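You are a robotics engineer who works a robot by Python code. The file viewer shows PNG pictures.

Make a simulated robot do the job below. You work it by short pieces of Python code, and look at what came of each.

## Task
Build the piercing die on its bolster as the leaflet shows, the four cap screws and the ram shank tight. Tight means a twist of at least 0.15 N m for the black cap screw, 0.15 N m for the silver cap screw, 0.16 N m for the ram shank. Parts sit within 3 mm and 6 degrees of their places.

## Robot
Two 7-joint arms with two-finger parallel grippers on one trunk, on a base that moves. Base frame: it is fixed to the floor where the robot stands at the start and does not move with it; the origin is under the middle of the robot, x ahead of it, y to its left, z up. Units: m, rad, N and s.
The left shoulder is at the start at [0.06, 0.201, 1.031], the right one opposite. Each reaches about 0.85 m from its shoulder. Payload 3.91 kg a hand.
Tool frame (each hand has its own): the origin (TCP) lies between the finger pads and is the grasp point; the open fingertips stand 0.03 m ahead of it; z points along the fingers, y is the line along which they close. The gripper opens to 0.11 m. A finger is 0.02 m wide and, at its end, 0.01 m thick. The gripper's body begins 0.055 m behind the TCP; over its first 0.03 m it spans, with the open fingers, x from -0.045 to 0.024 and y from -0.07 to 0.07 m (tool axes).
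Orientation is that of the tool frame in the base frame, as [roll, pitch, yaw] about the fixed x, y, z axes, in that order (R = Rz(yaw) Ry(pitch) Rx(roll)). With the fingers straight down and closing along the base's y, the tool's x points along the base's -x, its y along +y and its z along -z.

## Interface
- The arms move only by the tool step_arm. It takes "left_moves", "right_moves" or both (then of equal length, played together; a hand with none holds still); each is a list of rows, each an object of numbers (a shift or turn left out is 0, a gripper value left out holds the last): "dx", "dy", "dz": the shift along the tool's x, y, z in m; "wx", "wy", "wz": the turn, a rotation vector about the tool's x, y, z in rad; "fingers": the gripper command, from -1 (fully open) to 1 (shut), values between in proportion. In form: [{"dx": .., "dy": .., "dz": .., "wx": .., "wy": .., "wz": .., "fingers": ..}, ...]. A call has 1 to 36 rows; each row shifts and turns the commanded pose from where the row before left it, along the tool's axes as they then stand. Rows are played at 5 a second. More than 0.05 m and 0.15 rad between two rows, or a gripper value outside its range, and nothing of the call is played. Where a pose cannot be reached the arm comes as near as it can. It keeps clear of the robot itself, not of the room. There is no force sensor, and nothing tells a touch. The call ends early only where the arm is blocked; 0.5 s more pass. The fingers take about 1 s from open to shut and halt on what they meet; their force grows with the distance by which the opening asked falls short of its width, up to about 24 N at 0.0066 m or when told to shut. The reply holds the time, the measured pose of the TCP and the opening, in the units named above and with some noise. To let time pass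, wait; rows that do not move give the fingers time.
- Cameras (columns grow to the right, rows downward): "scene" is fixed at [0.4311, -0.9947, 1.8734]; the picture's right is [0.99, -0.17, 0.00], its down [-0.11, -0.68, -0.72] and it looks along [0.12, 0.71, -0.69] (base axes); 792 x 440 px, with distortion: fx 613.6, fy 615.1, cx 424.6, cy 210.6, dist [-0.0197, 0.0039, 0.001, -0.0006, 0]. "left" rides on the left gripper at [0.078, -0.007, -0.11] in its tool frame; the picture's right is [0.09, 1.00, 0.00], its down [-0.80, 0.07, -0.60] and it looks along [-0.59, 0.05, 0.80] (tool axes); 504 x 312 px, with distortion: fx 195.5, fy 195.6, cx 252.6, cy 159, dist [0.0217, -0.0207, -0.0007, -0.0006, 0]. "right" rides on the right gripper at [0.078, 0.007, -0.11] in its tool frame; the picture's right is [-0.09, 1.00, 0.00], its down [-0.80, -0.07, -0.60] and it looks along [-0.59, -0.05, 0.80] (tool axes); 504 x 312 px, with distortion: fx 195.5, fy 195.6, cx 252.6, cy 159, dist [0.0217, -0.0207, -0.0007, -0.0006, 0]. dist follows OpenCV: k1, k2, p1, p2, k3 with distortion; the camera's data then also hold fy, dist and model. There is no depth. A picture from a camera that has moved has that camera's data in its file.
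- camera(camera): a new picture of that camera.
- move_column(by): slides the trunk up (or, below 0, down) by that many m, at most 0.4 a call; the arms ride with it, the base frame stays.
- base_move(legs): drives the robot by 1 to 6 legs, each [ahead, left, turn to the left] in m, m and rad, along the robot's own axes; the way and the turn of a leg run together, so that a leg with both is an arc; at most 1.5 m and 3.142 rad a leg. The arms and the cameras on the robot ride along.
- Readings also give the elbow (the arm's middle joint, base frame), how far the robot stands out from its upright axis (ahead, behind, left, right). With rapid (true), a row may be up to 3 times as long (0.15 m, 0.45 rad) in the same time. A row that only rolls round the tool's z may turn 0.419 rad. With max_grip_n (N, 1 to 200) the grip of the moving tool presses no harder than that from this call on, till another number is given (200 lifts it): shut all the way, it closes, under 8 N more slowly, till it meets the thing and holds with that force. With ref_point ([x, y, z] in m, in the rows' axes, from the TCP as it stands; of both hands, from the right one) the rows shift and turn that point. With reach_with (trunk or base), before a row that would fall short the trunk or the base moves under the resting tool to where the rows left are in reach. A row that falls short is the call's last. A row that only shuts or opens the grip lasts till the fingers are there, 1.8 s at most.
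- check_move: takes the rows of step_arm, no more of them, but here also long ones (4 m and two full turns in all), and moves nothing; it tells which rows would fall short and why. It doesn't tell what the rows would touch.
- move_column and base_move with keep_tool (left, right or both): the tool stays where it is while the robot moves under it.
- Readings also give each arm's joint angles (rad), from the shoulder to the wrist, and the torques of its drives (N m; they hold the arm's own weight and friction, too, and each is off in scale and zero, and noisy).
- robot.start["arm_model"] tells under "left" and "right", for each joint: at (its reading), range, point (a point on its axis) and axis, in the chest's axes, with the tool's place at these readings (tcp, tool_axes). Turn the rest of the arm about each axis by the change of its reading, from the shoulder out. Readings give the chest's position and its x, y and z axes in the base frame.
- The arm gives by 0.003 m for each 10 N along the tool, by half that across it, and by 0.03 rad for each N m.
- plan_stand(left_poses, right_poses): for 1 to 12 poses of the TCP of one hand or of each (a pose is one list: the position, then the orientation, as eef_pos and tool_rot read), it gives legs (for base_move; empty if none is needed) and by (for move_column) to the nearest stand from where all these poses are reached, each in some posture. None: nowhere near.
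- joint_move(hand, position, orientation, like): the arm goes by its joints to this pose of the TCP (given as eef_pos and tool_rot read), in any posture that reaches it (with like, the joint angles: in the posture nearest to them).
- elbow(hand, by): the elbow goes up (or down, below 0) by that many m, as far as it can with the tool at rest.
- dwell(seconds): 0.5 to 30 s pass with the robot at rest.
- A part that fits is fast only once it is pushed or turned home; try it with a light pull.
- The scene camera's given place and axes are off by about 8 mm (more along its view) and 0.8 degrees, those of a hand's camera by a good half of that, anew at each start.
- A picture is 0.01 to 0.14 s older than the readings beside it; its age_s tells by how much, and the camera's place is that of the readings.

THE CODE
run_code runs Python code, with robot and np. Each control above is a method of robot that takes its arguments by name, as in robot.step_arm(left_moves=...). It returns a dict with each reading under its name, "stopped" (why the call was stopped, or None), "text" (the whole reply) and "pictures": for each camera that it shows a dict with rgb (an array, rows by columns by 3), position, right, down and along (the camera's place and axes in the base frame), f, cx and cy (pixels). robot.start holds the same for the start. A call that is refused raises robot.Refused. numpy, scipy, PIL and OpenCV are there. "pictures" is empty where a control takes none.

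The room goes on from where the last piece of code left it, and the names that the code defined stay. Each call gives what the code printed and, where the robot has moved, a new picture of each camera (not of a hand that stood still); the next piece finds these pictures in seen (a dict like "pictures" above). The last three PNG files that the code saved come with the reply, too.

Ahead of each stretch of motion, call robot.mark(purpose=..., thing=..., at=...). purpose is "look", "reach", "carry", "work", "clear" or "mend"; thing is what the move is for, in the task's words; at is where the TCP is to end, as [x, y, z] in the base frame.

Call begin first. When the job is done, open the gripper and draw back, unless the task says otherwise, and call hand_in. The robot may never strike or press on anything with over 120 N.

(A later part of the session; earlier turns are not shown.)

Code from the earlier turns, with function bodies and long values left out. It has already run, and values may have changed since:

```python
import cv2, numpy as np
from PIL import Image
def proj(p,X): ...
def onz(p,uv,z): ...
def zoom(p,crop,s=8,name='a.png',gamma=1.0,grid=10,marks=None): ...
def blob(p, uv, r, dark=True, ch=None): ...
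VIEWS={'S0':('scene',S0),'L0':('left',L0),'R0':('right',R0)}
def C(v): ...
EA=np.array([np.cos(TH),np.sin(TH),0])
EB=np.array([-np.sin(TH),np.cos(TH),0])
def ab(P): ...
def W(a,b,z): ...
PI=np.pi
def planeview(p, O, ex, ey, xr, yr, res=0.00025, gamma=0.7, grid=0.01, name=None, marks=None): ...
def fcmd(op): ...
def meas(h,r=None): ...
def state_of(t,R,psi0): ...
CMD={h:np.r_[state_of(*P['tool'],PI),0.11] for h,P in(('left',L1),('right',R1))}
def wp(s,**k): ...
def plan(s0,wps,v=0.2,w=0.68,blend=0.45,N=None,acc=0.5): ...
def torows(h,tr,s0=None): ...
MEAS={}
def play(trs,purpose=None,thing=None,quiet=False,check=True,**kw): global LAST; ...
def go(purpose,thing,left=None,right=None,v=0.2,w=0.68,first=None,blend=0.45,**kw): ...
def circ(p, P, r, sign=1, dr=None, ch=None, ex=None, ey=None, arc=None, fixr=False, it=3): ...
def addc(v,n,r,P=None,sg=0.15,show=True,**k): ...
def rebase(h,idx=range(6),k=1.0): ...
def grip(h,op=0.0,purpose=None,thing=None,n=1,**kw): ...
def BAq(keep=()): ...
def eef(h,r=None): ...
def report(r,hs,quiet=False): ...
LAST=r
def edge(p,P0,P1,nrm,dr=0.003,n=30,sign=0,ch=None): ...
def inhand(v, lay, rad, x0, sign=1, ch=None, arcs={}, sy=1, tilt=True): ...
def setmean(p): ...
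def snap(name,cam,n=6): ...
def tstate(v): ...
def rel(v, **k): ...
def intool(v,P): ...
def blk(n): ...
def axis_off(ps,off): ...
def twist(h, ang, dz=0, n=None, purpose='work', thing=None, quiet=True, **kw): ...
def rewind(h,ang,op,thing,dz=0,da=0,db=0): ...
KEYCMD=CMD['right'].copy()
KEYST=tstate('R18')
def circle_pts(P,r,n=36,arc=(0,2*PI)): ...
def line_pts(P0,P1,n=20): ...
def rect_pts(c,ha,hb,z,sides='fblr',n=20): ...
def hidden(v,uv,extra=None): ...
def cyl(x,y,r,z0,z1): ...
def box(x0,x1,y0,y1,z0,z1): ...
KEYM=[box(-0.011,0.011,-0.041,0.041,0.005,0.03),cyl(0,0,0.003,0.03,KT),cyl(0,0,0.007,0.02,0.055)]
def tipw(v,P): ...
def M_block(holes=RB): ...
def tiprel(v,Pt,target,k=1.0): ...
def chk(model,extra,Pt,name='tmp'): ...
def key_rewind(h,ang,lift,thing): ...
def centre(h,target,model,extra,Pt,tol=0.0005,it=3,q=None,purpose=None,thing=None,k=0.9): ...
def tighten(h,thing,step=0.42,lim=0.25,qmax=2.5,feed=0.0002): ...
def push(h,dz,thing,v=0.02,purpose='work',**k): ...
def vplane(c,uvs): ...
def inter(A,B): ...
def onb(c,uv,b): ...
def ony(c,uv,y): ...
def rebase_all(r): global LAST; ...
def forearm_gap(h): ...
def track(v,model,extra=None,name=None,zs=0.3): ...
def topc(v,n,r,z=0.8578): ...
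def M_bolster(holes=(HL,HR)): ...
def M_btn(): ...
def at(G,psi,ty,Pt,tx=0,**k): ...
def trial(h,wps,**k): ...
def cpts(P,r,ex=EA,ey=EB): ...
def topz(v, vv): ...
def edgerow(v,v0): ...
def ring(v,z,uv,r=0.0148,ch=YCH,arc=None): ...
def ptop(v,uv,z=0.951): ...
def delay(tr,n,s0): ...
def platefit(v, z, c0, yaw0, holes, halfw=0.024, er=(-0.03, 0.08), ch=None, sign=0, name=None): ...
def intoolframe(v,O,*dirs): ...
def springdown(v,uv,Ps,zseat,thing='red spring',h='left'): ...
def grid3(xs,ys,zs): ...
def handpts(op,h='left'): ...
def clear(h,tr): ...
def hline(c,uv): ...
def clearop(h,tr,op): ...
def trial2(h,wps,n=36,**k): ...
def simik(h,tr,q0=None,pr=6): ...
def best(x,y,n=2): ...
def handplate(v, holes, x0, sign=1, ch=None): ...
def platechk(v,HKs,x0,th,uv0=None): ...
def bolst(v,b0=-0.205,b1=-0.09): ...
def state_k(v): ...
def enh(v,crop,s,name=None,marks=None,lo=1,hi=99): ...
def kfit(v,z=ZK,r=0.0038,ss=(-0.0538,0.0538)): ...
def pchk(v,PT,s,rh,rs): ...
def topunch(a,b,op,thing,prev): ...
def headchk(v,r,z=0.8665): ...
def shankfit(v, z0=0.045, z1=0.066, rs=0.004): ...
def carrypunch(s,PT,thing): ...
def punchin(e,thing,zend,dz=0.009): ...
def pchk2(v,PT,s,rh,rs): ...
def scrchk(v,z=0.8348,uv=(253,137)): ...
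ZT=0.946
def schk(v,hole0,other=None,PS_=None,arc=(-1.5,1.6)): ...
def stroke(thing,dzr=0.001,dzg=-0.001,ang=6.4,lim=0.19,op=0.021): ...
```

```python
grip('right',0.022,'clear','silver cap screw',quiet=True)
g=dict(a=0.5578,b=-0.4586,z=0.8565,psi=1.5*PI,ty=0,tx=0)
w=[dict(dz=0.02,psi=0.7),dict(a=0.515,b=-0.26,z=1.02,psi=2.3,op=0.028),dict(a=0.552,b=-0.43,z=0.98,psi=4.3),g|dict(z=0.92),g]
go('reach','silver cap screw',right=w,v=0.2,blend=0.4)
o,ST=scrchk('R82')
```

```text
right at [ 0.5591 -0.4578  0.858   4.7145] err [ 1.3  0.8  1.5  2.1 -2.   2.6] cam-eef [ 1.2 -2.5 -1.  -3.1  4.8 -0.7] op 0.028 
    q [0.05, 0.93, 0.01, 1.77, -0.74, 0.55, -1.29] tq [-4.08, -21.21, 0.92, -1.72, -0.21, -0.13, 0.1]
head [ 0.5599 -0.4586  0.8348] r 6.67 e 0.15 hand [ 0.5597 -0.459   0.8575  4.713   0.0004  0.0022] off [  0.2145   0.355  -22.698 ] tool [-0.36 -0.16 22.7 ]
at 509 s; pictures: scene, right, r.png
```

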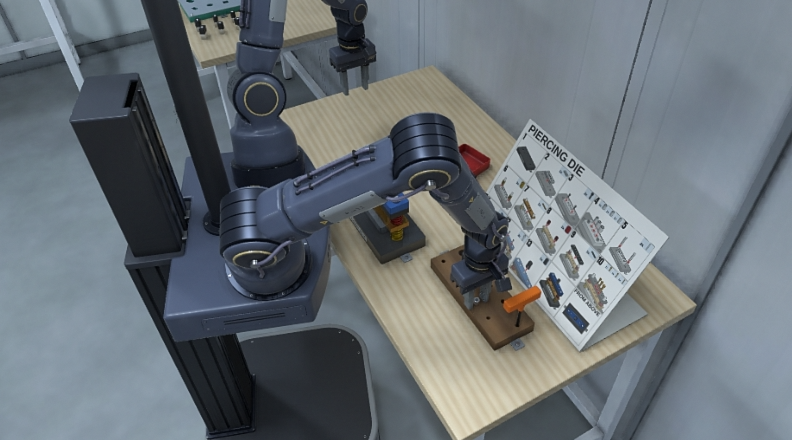

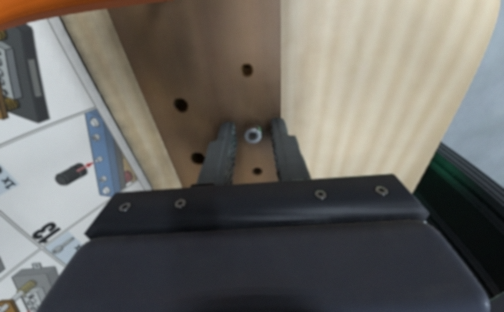

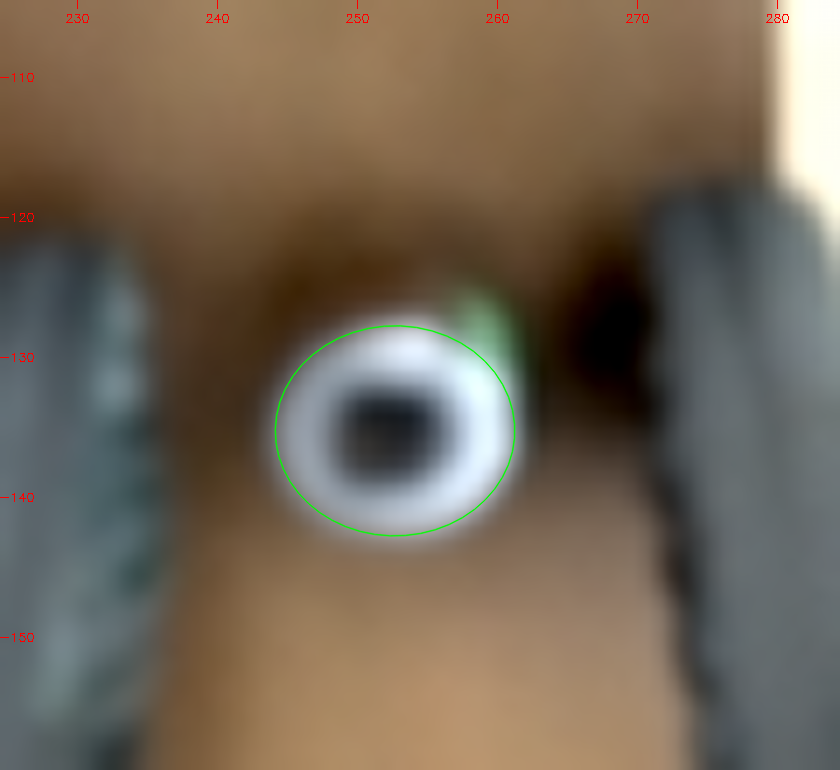

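```python
grip('right',0.0,'reach','silver cap screw')
PS=np.array([-0.0002,-0.0001,0.056])
t1=plan(CMD['right'],[dict(dz=0.033)],v=0.06,acc=0.3)
g=dict(a=0.5008,b=-0.0668,z=1.0032,psi=7.0)
t2=plan(t1[-1],[dict(z=0.99,psi=5.0,b=-0.42),dict(a=0.53,b=-0.25,z=1.045,psi=6.0),g|dict(z=1.04),g],v=0.2,blend=0.35)
play({'right':np.vstack([t1[:-1],t2])},'carry','silver cap screw')
e=schk('R83',(0.5010,-0.0678))
```

```text
right at [ 0.5577 -0.4589  0.8561  4.7145] err [-0.1 -0.3 -0.4  2.1 -2.   0.6] cam-eef [ 1.8 -2.1  0.5 -3.3  2.6 -0.1] op 0.0127 
    q [0.05, 0.93, 0.01, 1.76, -0.74, 0.55, -1.29] tq [-3.99, -21.45, 1.17, -1.9, -0.12, -0.04, 0.08]
right at [ 0.4997 -0.069   1.0031  7.0005] err [-1.1 -2.2 -0.1  0.5  3.   3.6] cam-eef [ 0.3 -0.   1.2 -2.9  2.7  0.2] op 0.0127 
    q [-0.54, 1.06, 0.69, 1.7, -0.89, 1.09, -2.51] tq [-2.6, -21.41, 3.42, -3.01, -0.11, -0.08, 0.06]
hole [ 0.5001 -0.0678  0.946 ] 7.80843113128653e-05
tip [ 0.4997 -0.0687  0.9477] to hole [ 0.4743  0.964  -1.6918]
at 515 s; pictures: scene, right, r.png
```

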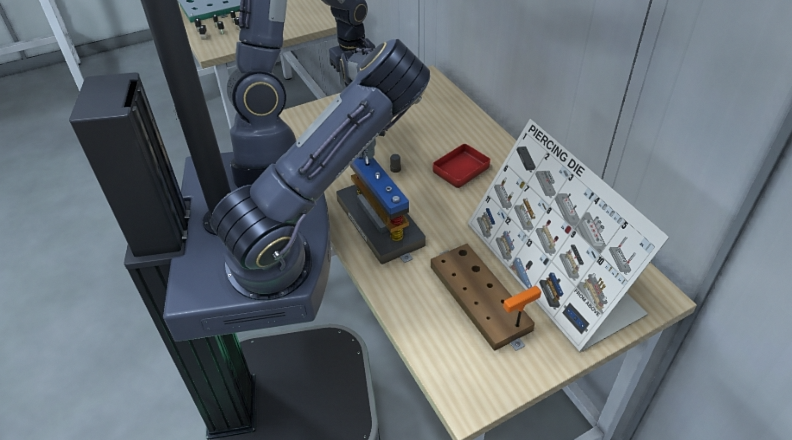

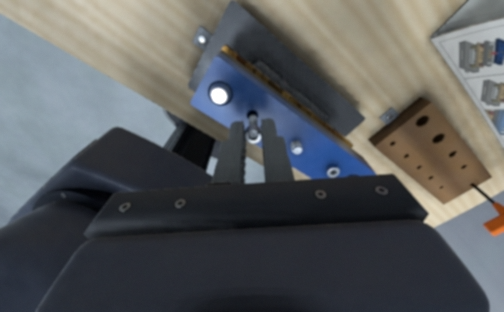

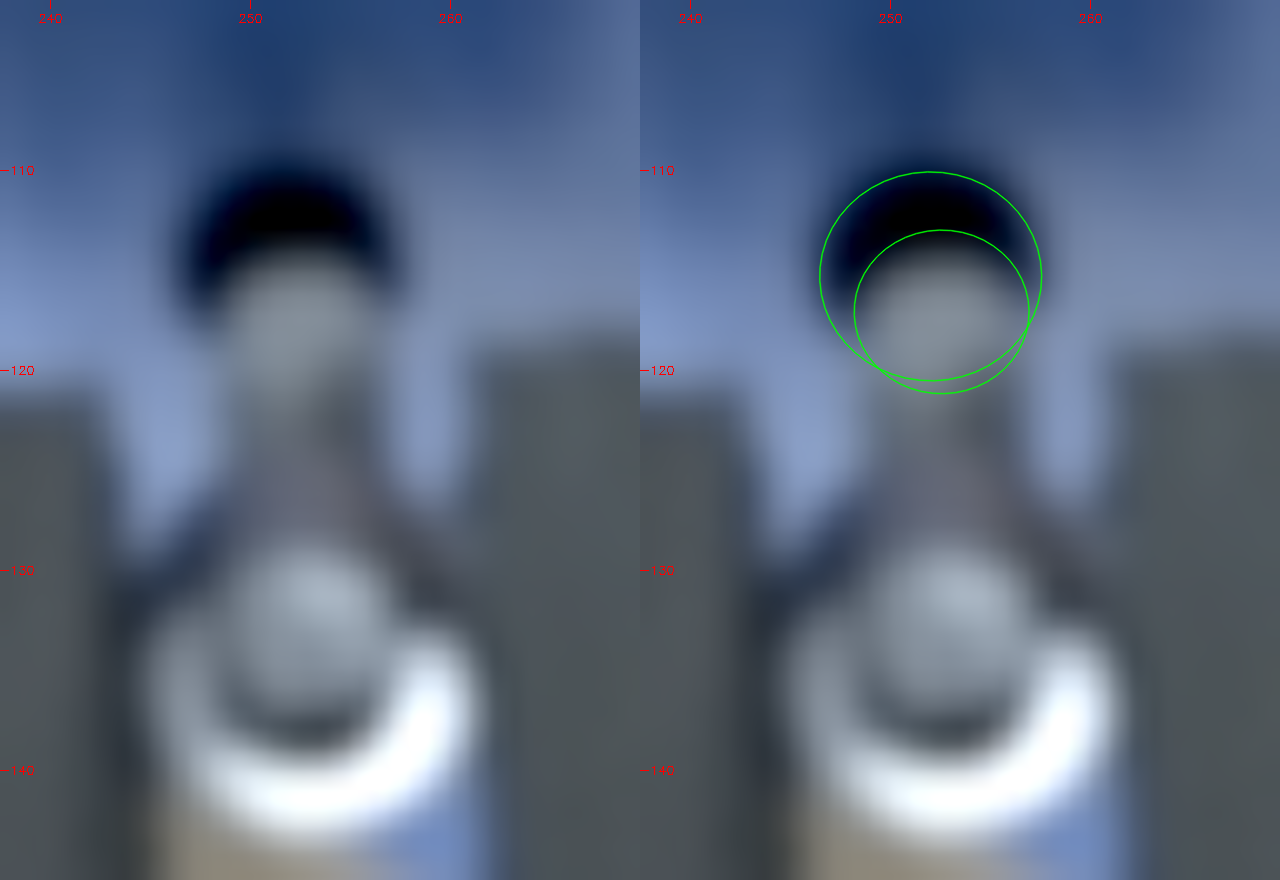

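```python
z0=MEAS['right'][2]
go('carry','silver cap screw',right=[dict(da=0.0005,db=0.0009,dz=-0.0005),dict(dz=-0.0075)],v=0.015,quiet=True)
m=MEAS['right'][2]-z0; print(m,LAST['right_joint torques'])
if m<-0.006:
    m=push('right',0.9762-CMD['right'][2],'silver cap screw',v=0.03,purpose='carry')
snap('R84','right',8); print(tstate('R84')); enh('R84',(225,95,285,155),14,'r.png');
```

```text
-0.0046000000000000485 [-2.82, -20.81, 3.06, -2.83, -0.2, -0.18, 0.12]
[ 0.5018 -0.0653  0.9989  7.0002  0.0036  0.0025]
at 517 s; pictures: scene, right, r.png
```

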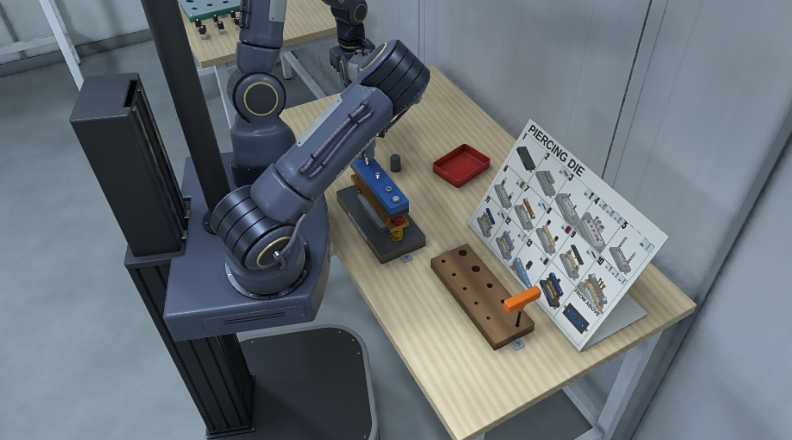

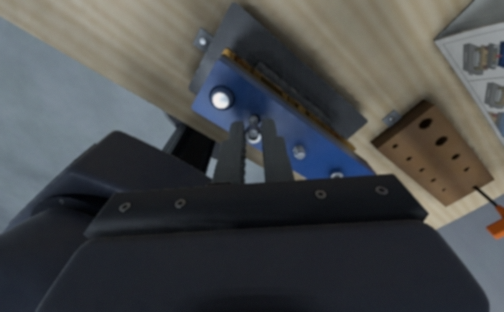

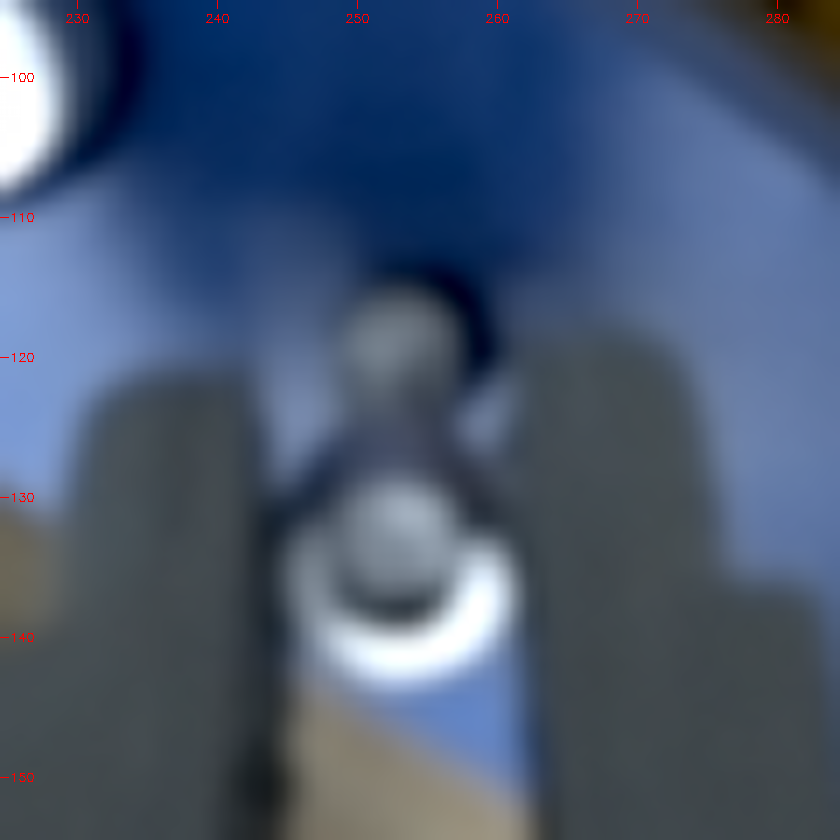

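```python
e=schk('R85',(0.5005,-0.0675))
c=C('R85'); Q,r,e_=circ(c,W(0.5003,-0.0335,0.951),0.0068,-1,dr=0.002); print('pillar',ab(Q),r,e_)
c=C('R83'); Q,r,e_=circ(c,W(0.5003,-0.0335,0.951),0.0068,-1,dr=0.002); print('pillar before',ab(Q),r,e_); print(CMD['right'],MEAS['right'])
```

```text
hole [ 0.5024 -0.0657  0.946 ] 0.00023431438625750423
tip [ 0.5016 -0.0651  0.9429] to hole [ 0.8159 -0.5817  3.0508]
pillar [ 0.5008 -0.0326  0.951 ] 0.006831008102914648 9.50586084557644e-05
pillar before [ 0.4997 -0.0336  0.951 ] 0.006847278179629228 0.00010762128140905702
[ 0.5013 -0.0659  0.9952  7.      0.      0.      0.    ] [ 0.5017 -0.0651  0.9985  7.0005  0.003   0.0016]
at 517 s; pictures: r.png
```

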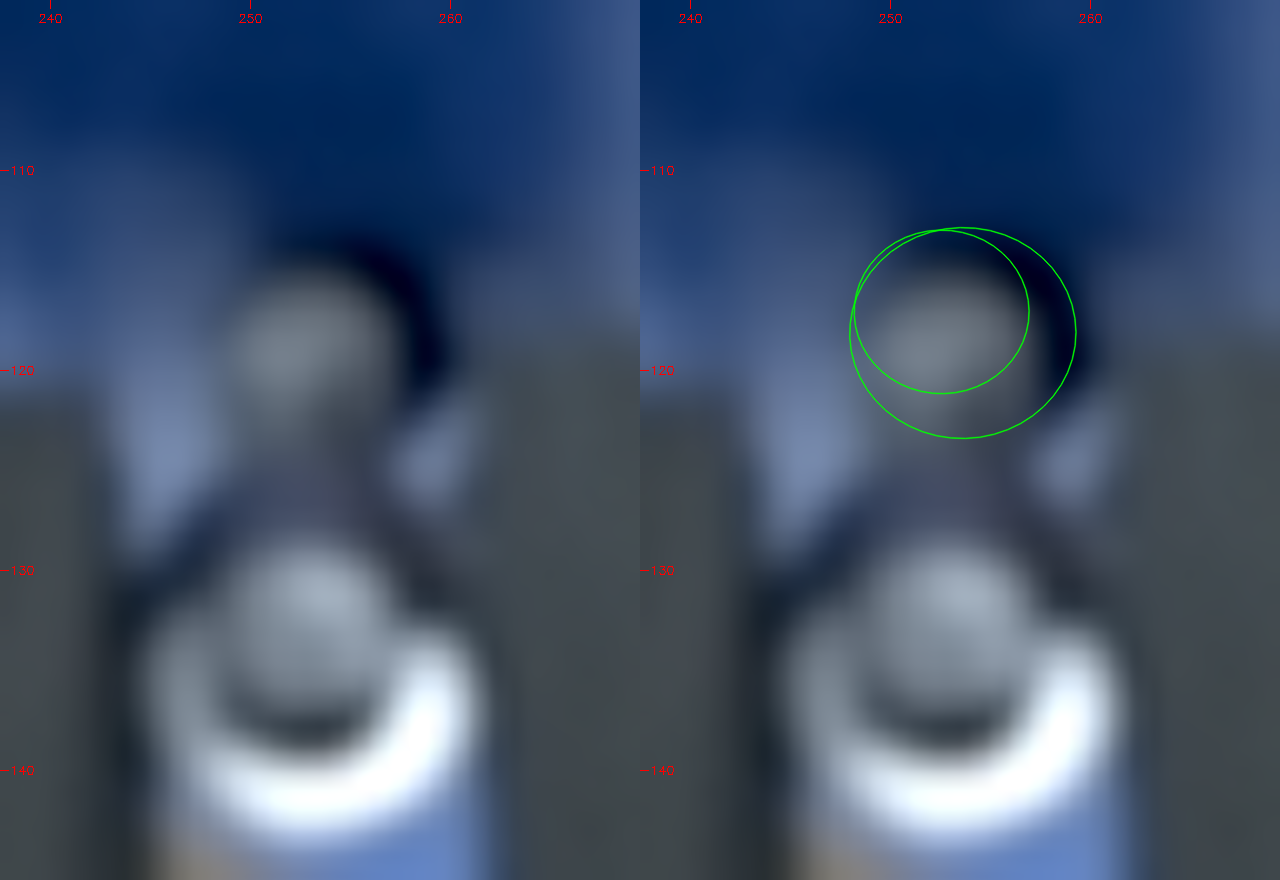

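```python
m=push('right',-0.008,'silver cap screw',v=0.03,purpose='carry',db=-0.0008)
if m<-0.006:
    m=push('right',0.9768-CMD['right'][2],'silver cap screw',v=0.03,purpose='carry')
snap('R84','right',8); print(tstate('R84')); enh('R84',(225,95,285,155),14,'r.png');
```

```text
moved -9.2 of -8.0 pos [ 0.5021 -0.0663  0.9893] err [0.8 0.4 2.1 0.5 1.  3.6] op 0.0127 tq [-2.61, -20.59, 3.13, -3.62, -0.21, -0.17, 0.03]
moved -10.5 of -10.4 pos [ 0.5027 -0.0662  0.9788] err [1.4 0.5 2.  0.5 1.  3.6] op 0.0128 tq [-2.63, -22.91, 3.24, -3.61, -0.33, 0.01, 0.0]
[ 0.5023 -0.0667  0.9795  6.9999  0.003   0.0045]
at 519 s; pictures: scene, right, r.png
```

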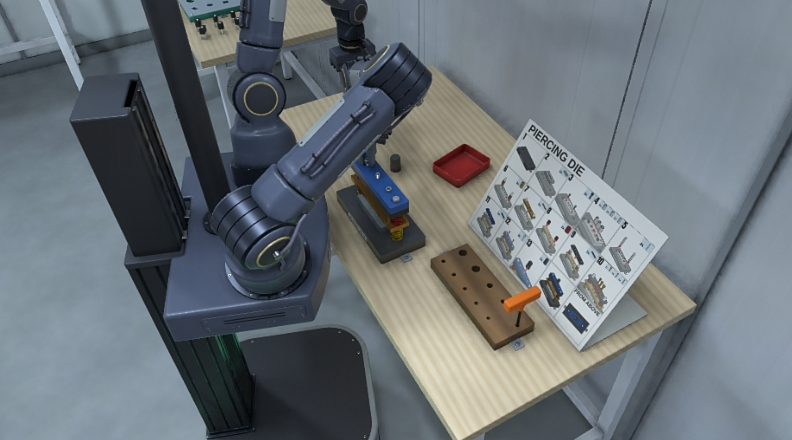

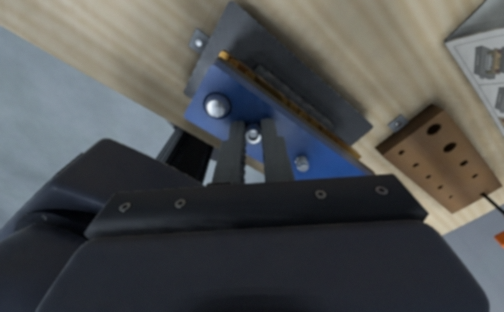

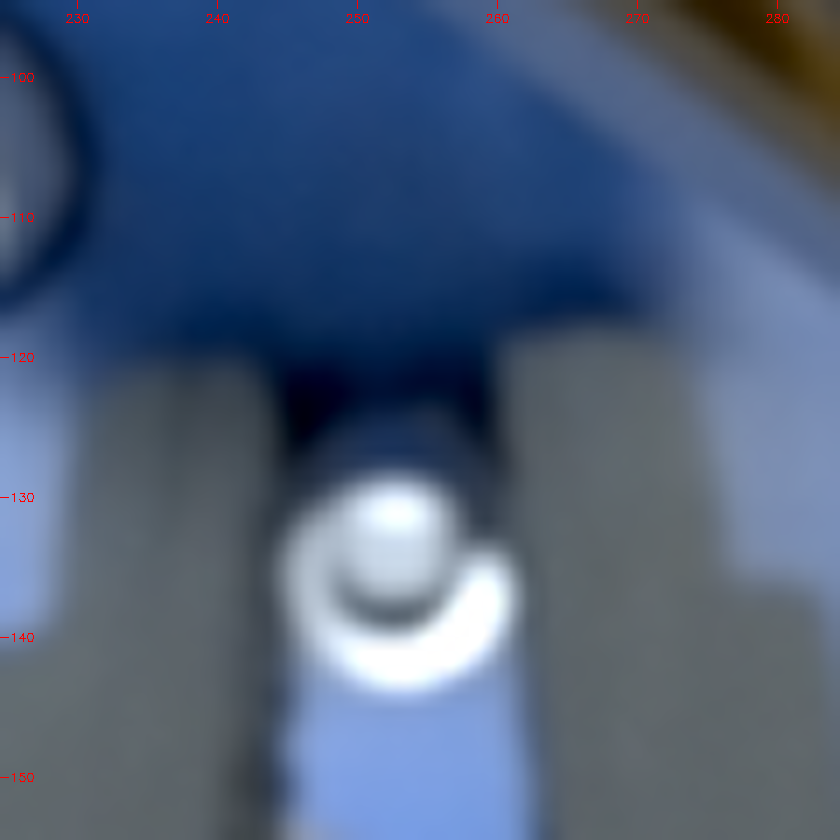

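```python
m=push('right',-0.0018,'silver cap screw',v=0.02)
for i in range(2): r=twist('right',3.2,thing='silver cap screw')
snap('R86','right',8); print(tstate('R86')); enh('R86',(225,95,285,155),14,'r.png');
```

```text
moved -0.1 of -1.8 pos [ 0.5026 -0.0663  0.9787] err [1.3 0.4 3.7 0.5 3.  3.6] op 0.0127 tq [-2.99, -18.01, 2.56, -2.76, -0.27, -0.35, 0.11]
psi 3.80 pos [ 0.5007 -0.066   0.9777] err [-0.6  0.7  2.7  3.5 -4.   0.6] op 0.0127 q7 0.204 tq [-1.7, -18.91, -0.32, -3.1, -0.23, 0.33, 0.05]
psi 0.60 pos [ 0.5014 -0.066   0.9774] err [ 0.1  0.7  2.4 -0.7  7.   0.6] op 0.0127 q7 2.709 tq [-1.28, -18.48, -3.96, -1.95, -0.4, 0.32, 0.11]
[ 0.5016 -0.0664  0.978   0.5985  0.0079  0.0005]
at 523 s; pictures: scene, right, r.png
```

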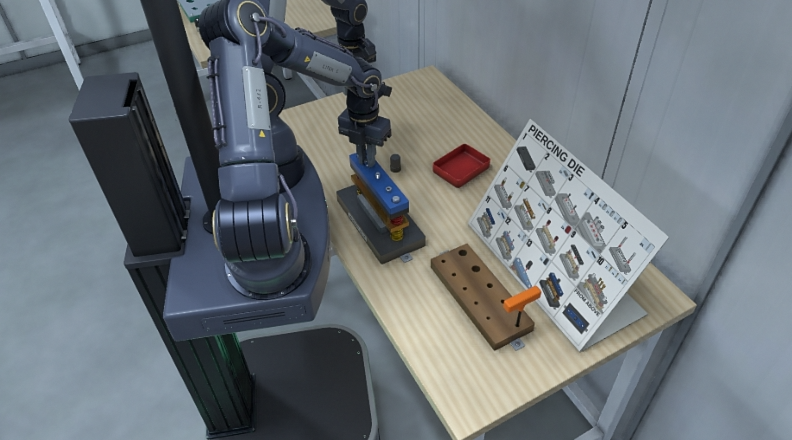

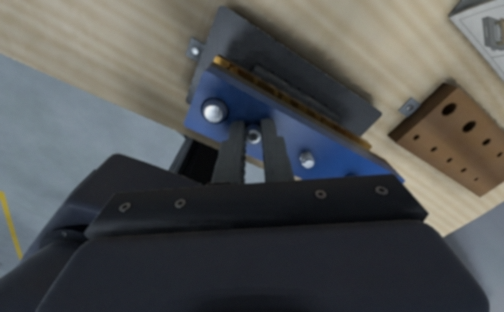

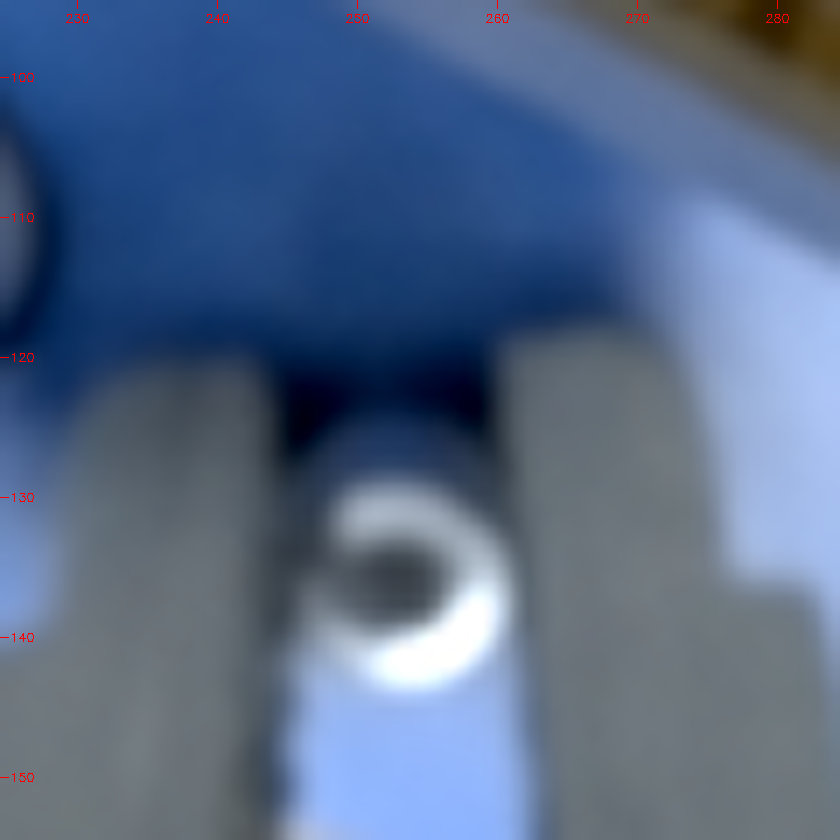

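```python
ims=[]
for k,(u,d) in enumerate(((0.0035,-0.001),(0.001,-0.001),(0.001,-0.0012))):
    done=stroke('silver cap screw',dzr=u,dzg=d)
    snap('R87','right',8); print(done,tstate('R87')); ims.append(enh('R87',(235,110,272,150),12))
    if done: break
Image.fromarray(np.hstack(ims)).save('r.png')
```

```text
regrip 0.0119 [ 0.5016 -0.0679  0.9783]
psi 3.79 pos [ 0.5018 -0.0675  0.9781] err [ 0.5 -0.8  0.6 -5.5 -3.  -5.6] op 0.0119 q7 0.216 tq [-1.63, -21.32, -1.3, -3.84, -0.39, 0.35, 0.09]
psi 0.60 pos [ 0.5018 -0.0675  0.9777] err [ 0.5 -0.8  0.2 -2.7  3.   2.6] op 0.0119 q7 2.705 tq [-1.02, -22.23, -5.76, -3.28, -0.61, -0.21, 0.1]
False [ 0.5017 -0.0665  0.978   0.5966  0.004   0.0021]
regrip 0.0118 [ 0.5017 -0.0675  0.9776]
psi 3.80 pos [ 0.5021 -0.0664  0.9768] err [ 0.8  0.3 -0.7 -3.5 -5.  -1.6] op 0.0118 q7 0.208 tq [-1.92, -23.33, -0.74, -3.64, -0.3, 0.45, 0.12]
psi 0.59 pos [ 0.5025 -0.0663  0.9764] err [ 1.2  0.4 -1.1 -6.7  0.   2.6] op 0.0118 q7 2.714 tq [-1.88, -24.88, -5.36, -4.86, -0.16, -0.36, 0.11]
False [ 0.5022 -0.0668  0.9769  0.5937  0.0005  0.0024]
regrip 0.0116 [ 0.5011 -0.0673  0.9788]
psi 3.80 pos [ 0.5003 -0.0675  0.978 ] err [-1.  -0.8  0.7 -4.5 -3.  -3.6] op 0.0116 q7 0.208 tq [-1.55, -20.03, -1.82, -3.41, -0.69, 0.18, 0.1]
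psi 0.60 pos [ 0.5002 -0.0676  0.9779] err [-1.1 -0.9  0.6 -4.7  1.   4.6] op 0.012 q7 2.716 tq [-1.48, -19.76, -3.39, -3.31, -0.04, -0.04, 0.16]
False [ 0.5004 -0.0677  0.9783  0.5963  0.002   0.0036]
at 550 s; pictures: scene, r.png
```

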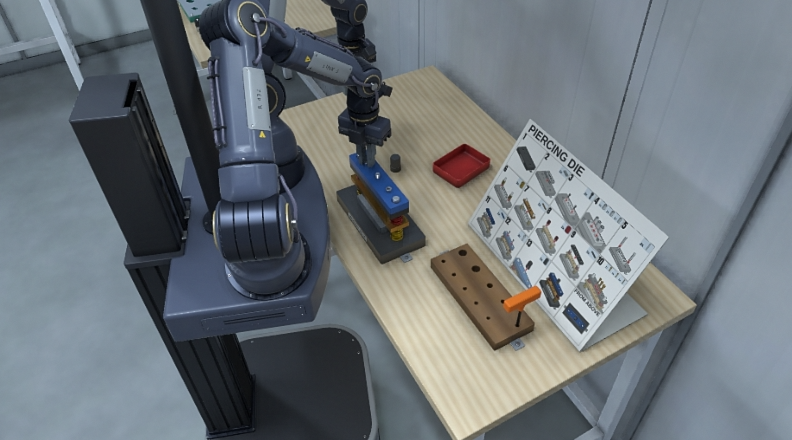

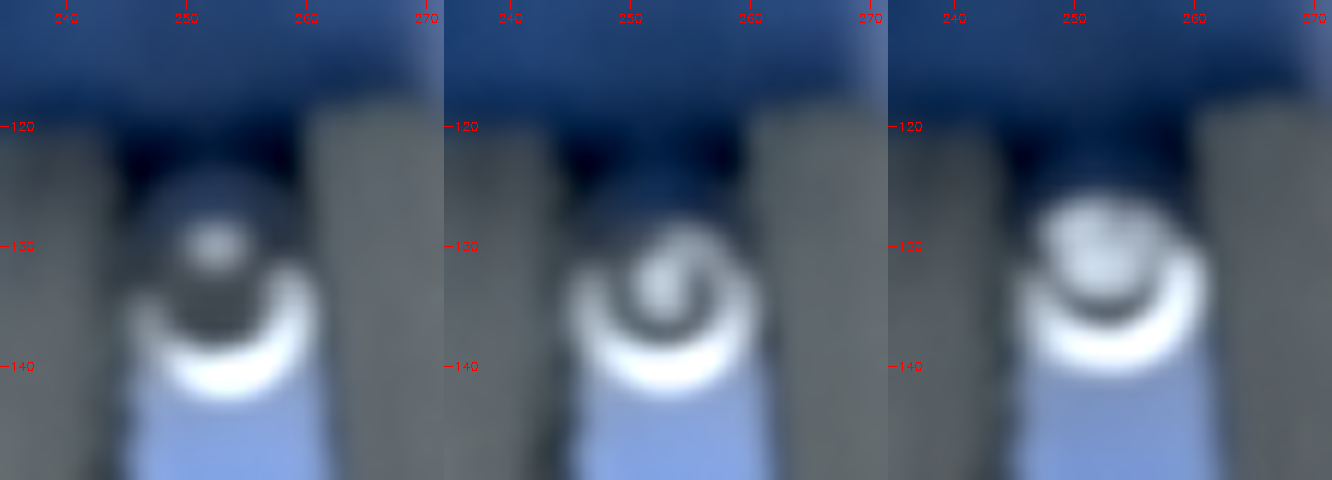

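```python
print(KEYCMD, KEYST if 'KEYST' in globals() else None)
planeview(C('R65'),W(0,0,0.920),EA,-EB,(0.545,0.66),(0.525,0.575),res=0.0001,name='k.png',gamma=0.8)
grip('right',0.022,'clear','silver cap screw',quiet=True)
g=dict(a=0.6012,b=-0.5485,z=0.965,psi=1.5*PI,ty=0,tx=0,op=0.096)
w=[dict(dz=0.02,psi=0.7),dict(a=0.52,b=-0.22,z=1.03,psi=2.2,op=0.05),dict(a=0.585,b=-0.48,z=1.01,psi=4.3,op=0.09),g]
tr=plan(CMD['right'],w,v=0.2,blend=0.4); clear('right',tr)
play({'right':tr},'reach','key')
snap('R88','right',8); print(tstate('R88'))
planeview(C('R88'),W(0,0,0.920),EA,-EB,(0.545,0.66),(0.525,0.575),res=0.0001,name='r.png',gamma=0.8);
```

```text
[ 0.6023 -0.55    0.9271  4.7121 -0.0007 -0.0005  0.    ] [ 0.6019 -0.55    0.9267  4.7123 -0.0032  0.0011]
min gaps mm leaflet,wall,table,pillars [ 88. 355. 136.   1.] at rows [33 31 33  0] of 34
right at [ 0.6001 -0.5499  0.9642  4.7145] err [-1.1 -1.4 -0.8  2.1  0.  -2.6] cam-eef [ 0.1 -1.7  1.1 -1.1  2.  -1.4] op 0.0957 
    q [0.11, 0.77, 0.01, 1.48, -0.46, 0.91, -1.72] tq [-3.83, -22.03, 1.35, -4.05, -0.12, -0.04, 0.05]
[ 0.6002 -0.5507  0.9648  4.7139  0.001  -0.0033]
at 558 s; pictures: scene, right, k.png, r.png
```

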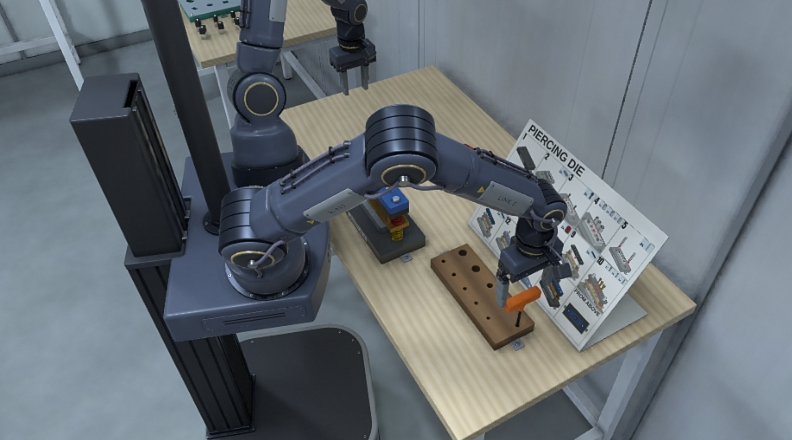

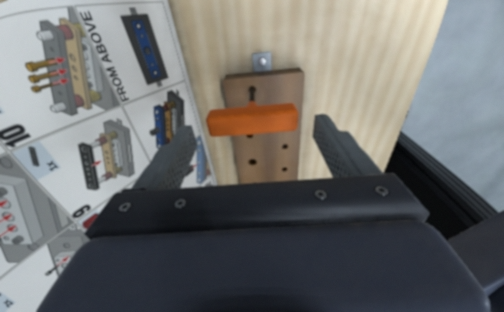

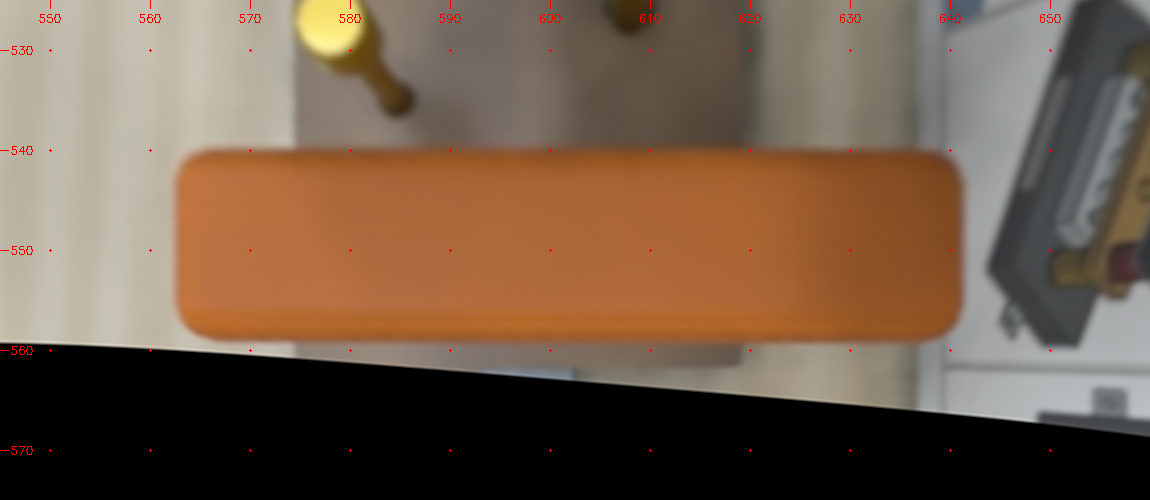

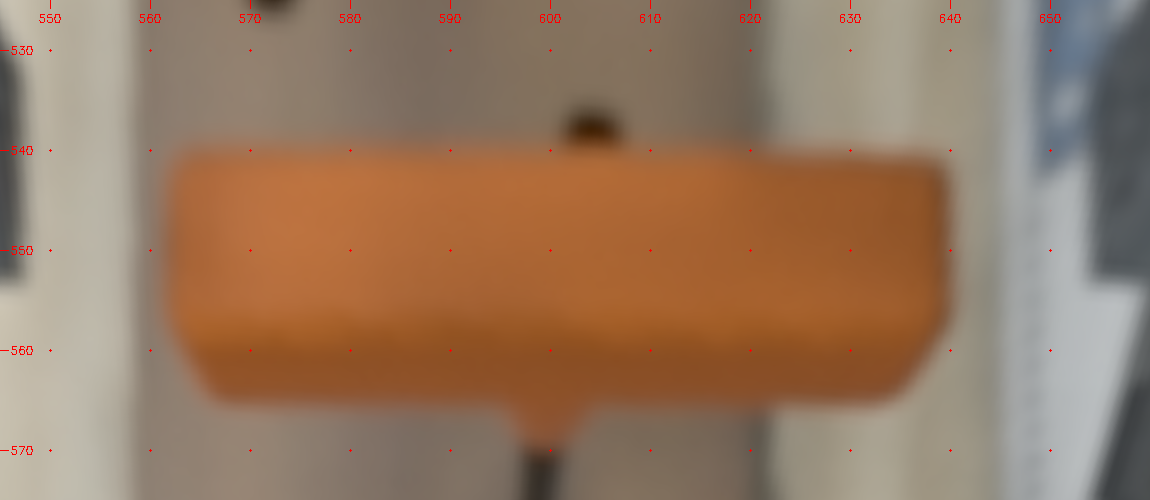

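```python
go('reach','key',right=[rel('R88',a=0.6008,b=-0.5498,z=0.9268,psi=1.5*PI,ty=0,tx=0)|dict(op=0.092)],v=0.08)
grip('right',0.0,'reach','key')
KEYCMD2=CMD['right'].copy()
snap('R89','right',8); print(tstate('R89')); KEYST2=tstate('R89')
Image.fromarray(np.hstack([zoom(VIEWS[v][1],(190,80,315,180),6,None,0.8) for v in('R19','R89')])).save('r.png')
ims=[]
for v in('R78','R83','R76'):
    c=C(v); ims.append(planeview(c,W(0,0,ZT),-EB,-EA,(0.005,0.235),(-0.535,-0.467),res=0.00017,gamma=0.8))
Image.fromarray(np.vstack(ims)).save('m.png')
```

```text
right at [ 0.6023 -0.5476  0.9281  4.7145] err [ 0.5 -0.1  1.1  3.6  3.  -5.9] cam-eef [-0.9 -1.5  1.2  1.1 -0.7 -1.3] op 0.0924 
    q [0.12, 0.84, -0.0, 1.49, -0.48, 0.83, -1.7] tq [-4.09, -23.72, 1.17, -3.62, -0.12, -0.11, 0.05]
right at [ 0.6015 -0.5485  0.9285  4.7145] err [-0.3 -0.9  1.5  3.6 -2.  -1.7] cam-eef [-0.5 -0.9  0.3 -4.  -0.3 -1.2] op 0.0795 
    q [0.12, 0.84, 0.0, 1.5, -0.48, 0.82, -1.7] tq [-4.0, -23.98, 1.51, -3.92, -0.03, -0.06, 0.02]
[ 0.6012 -0.5489  0.9286  4.7125 -0.0032  0.001 ]
at 561 s; pictures: scene, right, r.png, m.png
```

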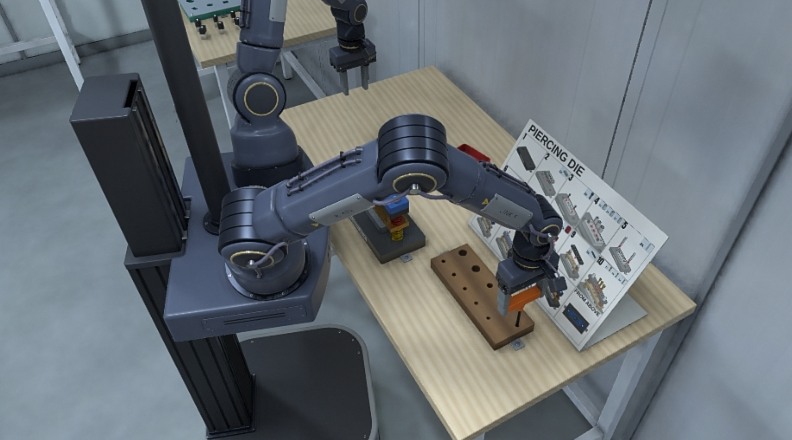

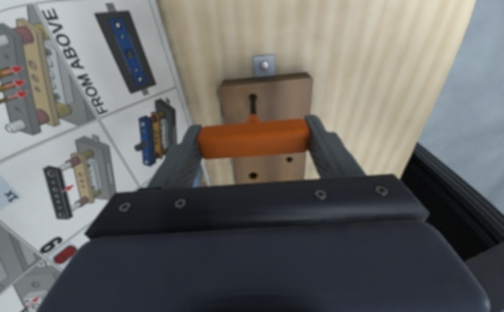

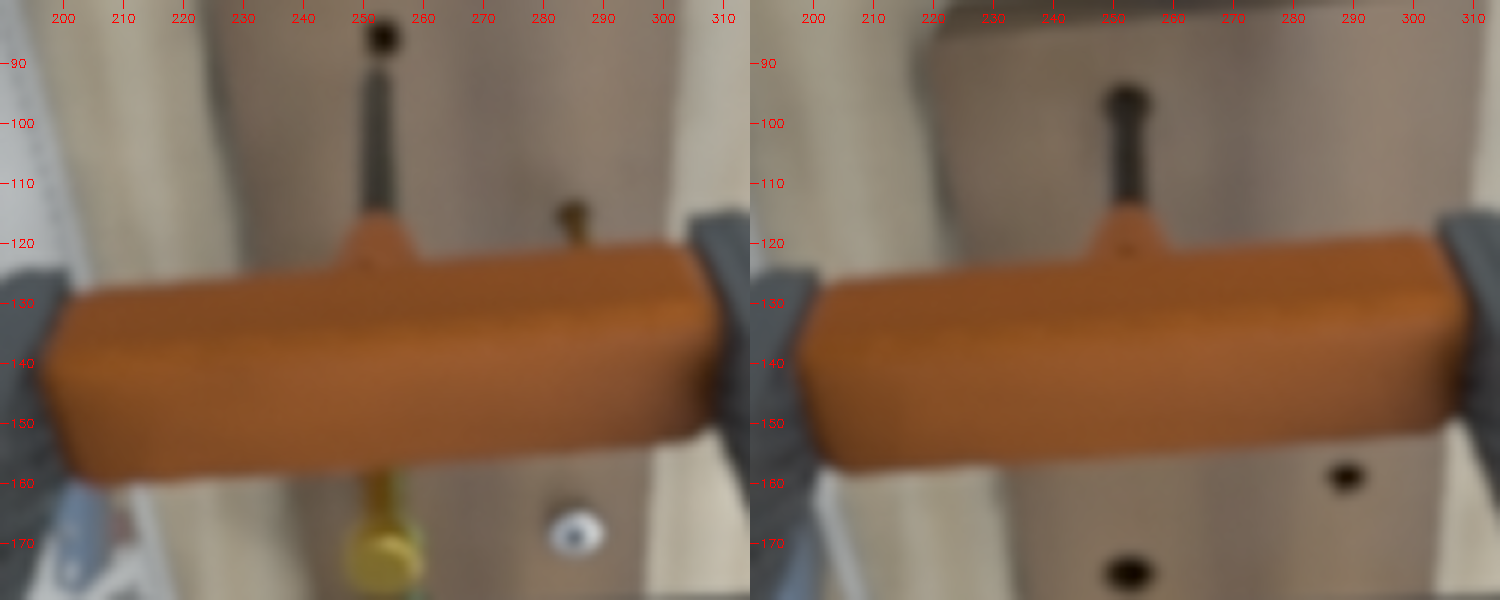

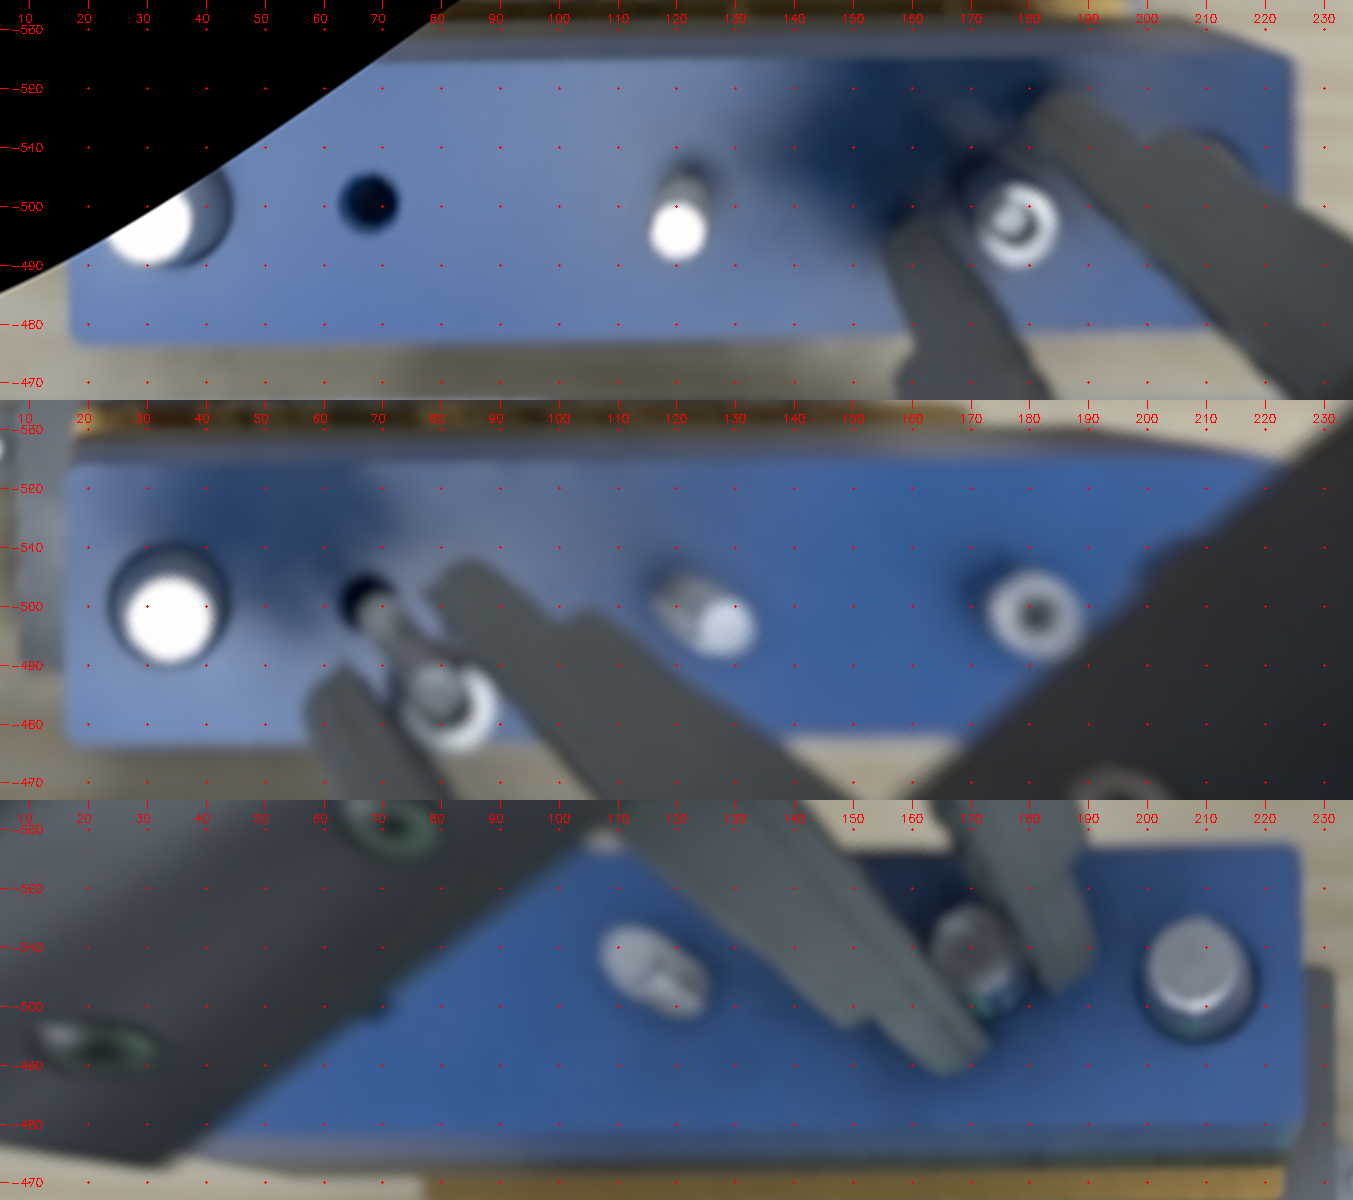

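```python
BC2=np.array([0.5011,-0.1210]); BY=0.008
def bp(s,t=0,z=None): return W(BC2[0]+t*np.cos(BY)-s*np.sin(BY),BC2[1]+t*np.sin(BY)+s*np.cos(BY),ZT if z is None else z)
def M_blue(heads=(-1,1),stud=True):
    L,w=0.1045,0.024
    m=[line_pts(bp(L,-w),bp(-L,-w),40),line_pts(bp(-L,w),bp(L,w),40),line_pts(bp(L,w),bp(L,-w),12),line_pts(bp(-L,-w),bp(-L,w),12)]
    m+=[circle_pts(bp(s*0.0878,0,0.951),0.0069,24) for s in(-1,1)]
    m+=[circle_pts(bp(s*0.0537,0,0.954),0.0062,24) for s in heads]
    return m
c=C('R89'); hq=blob(c,(252.3,96.5),4); t,R=VIEWS['R89'][1]['tool']; print('rack hole in tool',R.T@(onz(c,hq,0.8245)-t)*1e3)
PKY=np.array([0.0005,0,0.128])
t1=plan(CMD['right'],[dict(dz=0.035)],v=0.06,acc=0.3)
sR=ab(bp(-0.0537)); sL=ab(bp(0.0537))
g=dict(a=sR[0]-0.0004,b=sR[1]+0.0015,z=0.954+0.128+0.003,psi=5.6)
t2=plan(t1[-1],[dict(z=1.05,b=-0.52,a=0.595,psi=4.8),dict(a=0.53,b=-0.29,z=1.115,psi=5.4),g|dict(z=1.11),g],v=0.2,blend=0.35)
tr=np.vstack([t1[:-1],t2]); clearop('right',tr,0.08)
play({'right':tr},'carry','key')
snap('R90','right',12); track('R90',M_blue(heads=(1,)),KEYM,'r2.png'); c=C('R90'); t=tipw('R90',PKY); print(ab(t),sR)
a=enh('R90',(238,72,268,108),22); b=enh('R90',(238,72,268,108),22,marks=[proj(c,cpts(bp(-0.0537,0,0.954),0.0062)),proj(c,cpts(t,0.0028))])
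Image.fromarray(np.hstack([a,b])).save('r.png')
```

```text
rack hole in tool [  1.0856   0.0262 104.1285]
min gaps mm leaflet,wall,table,pillars [ 78. 354. 101.  95.] at rows [ 0  0  0 18] of 19
right at [ 0.5002 -0.1736  1.0884  5.5975] err [-0.9 -0.4  3.4 -2.5 -4.  -1.7] cam-eef [-1.4 -0.9  0.7  0.2  2.6 -2.1] op 0.0791 
    q [-0.57, 0.61, 0.38, 1.83, -0.48, 1.08, -1.56] tq [-2.28, -16.37, 1.68, -4.39, -0.13, -0.1, 0.06]
R90 track shift ab [-1.85  0.51 -2.09] yaw 23.0 n 60 med 0.26
[ 0.4979 -0.1736  0.9601] [ 0.5015 -0.1747  0.946 ]
at 565 s; pictures: scene, right, r2.png, r.png
```

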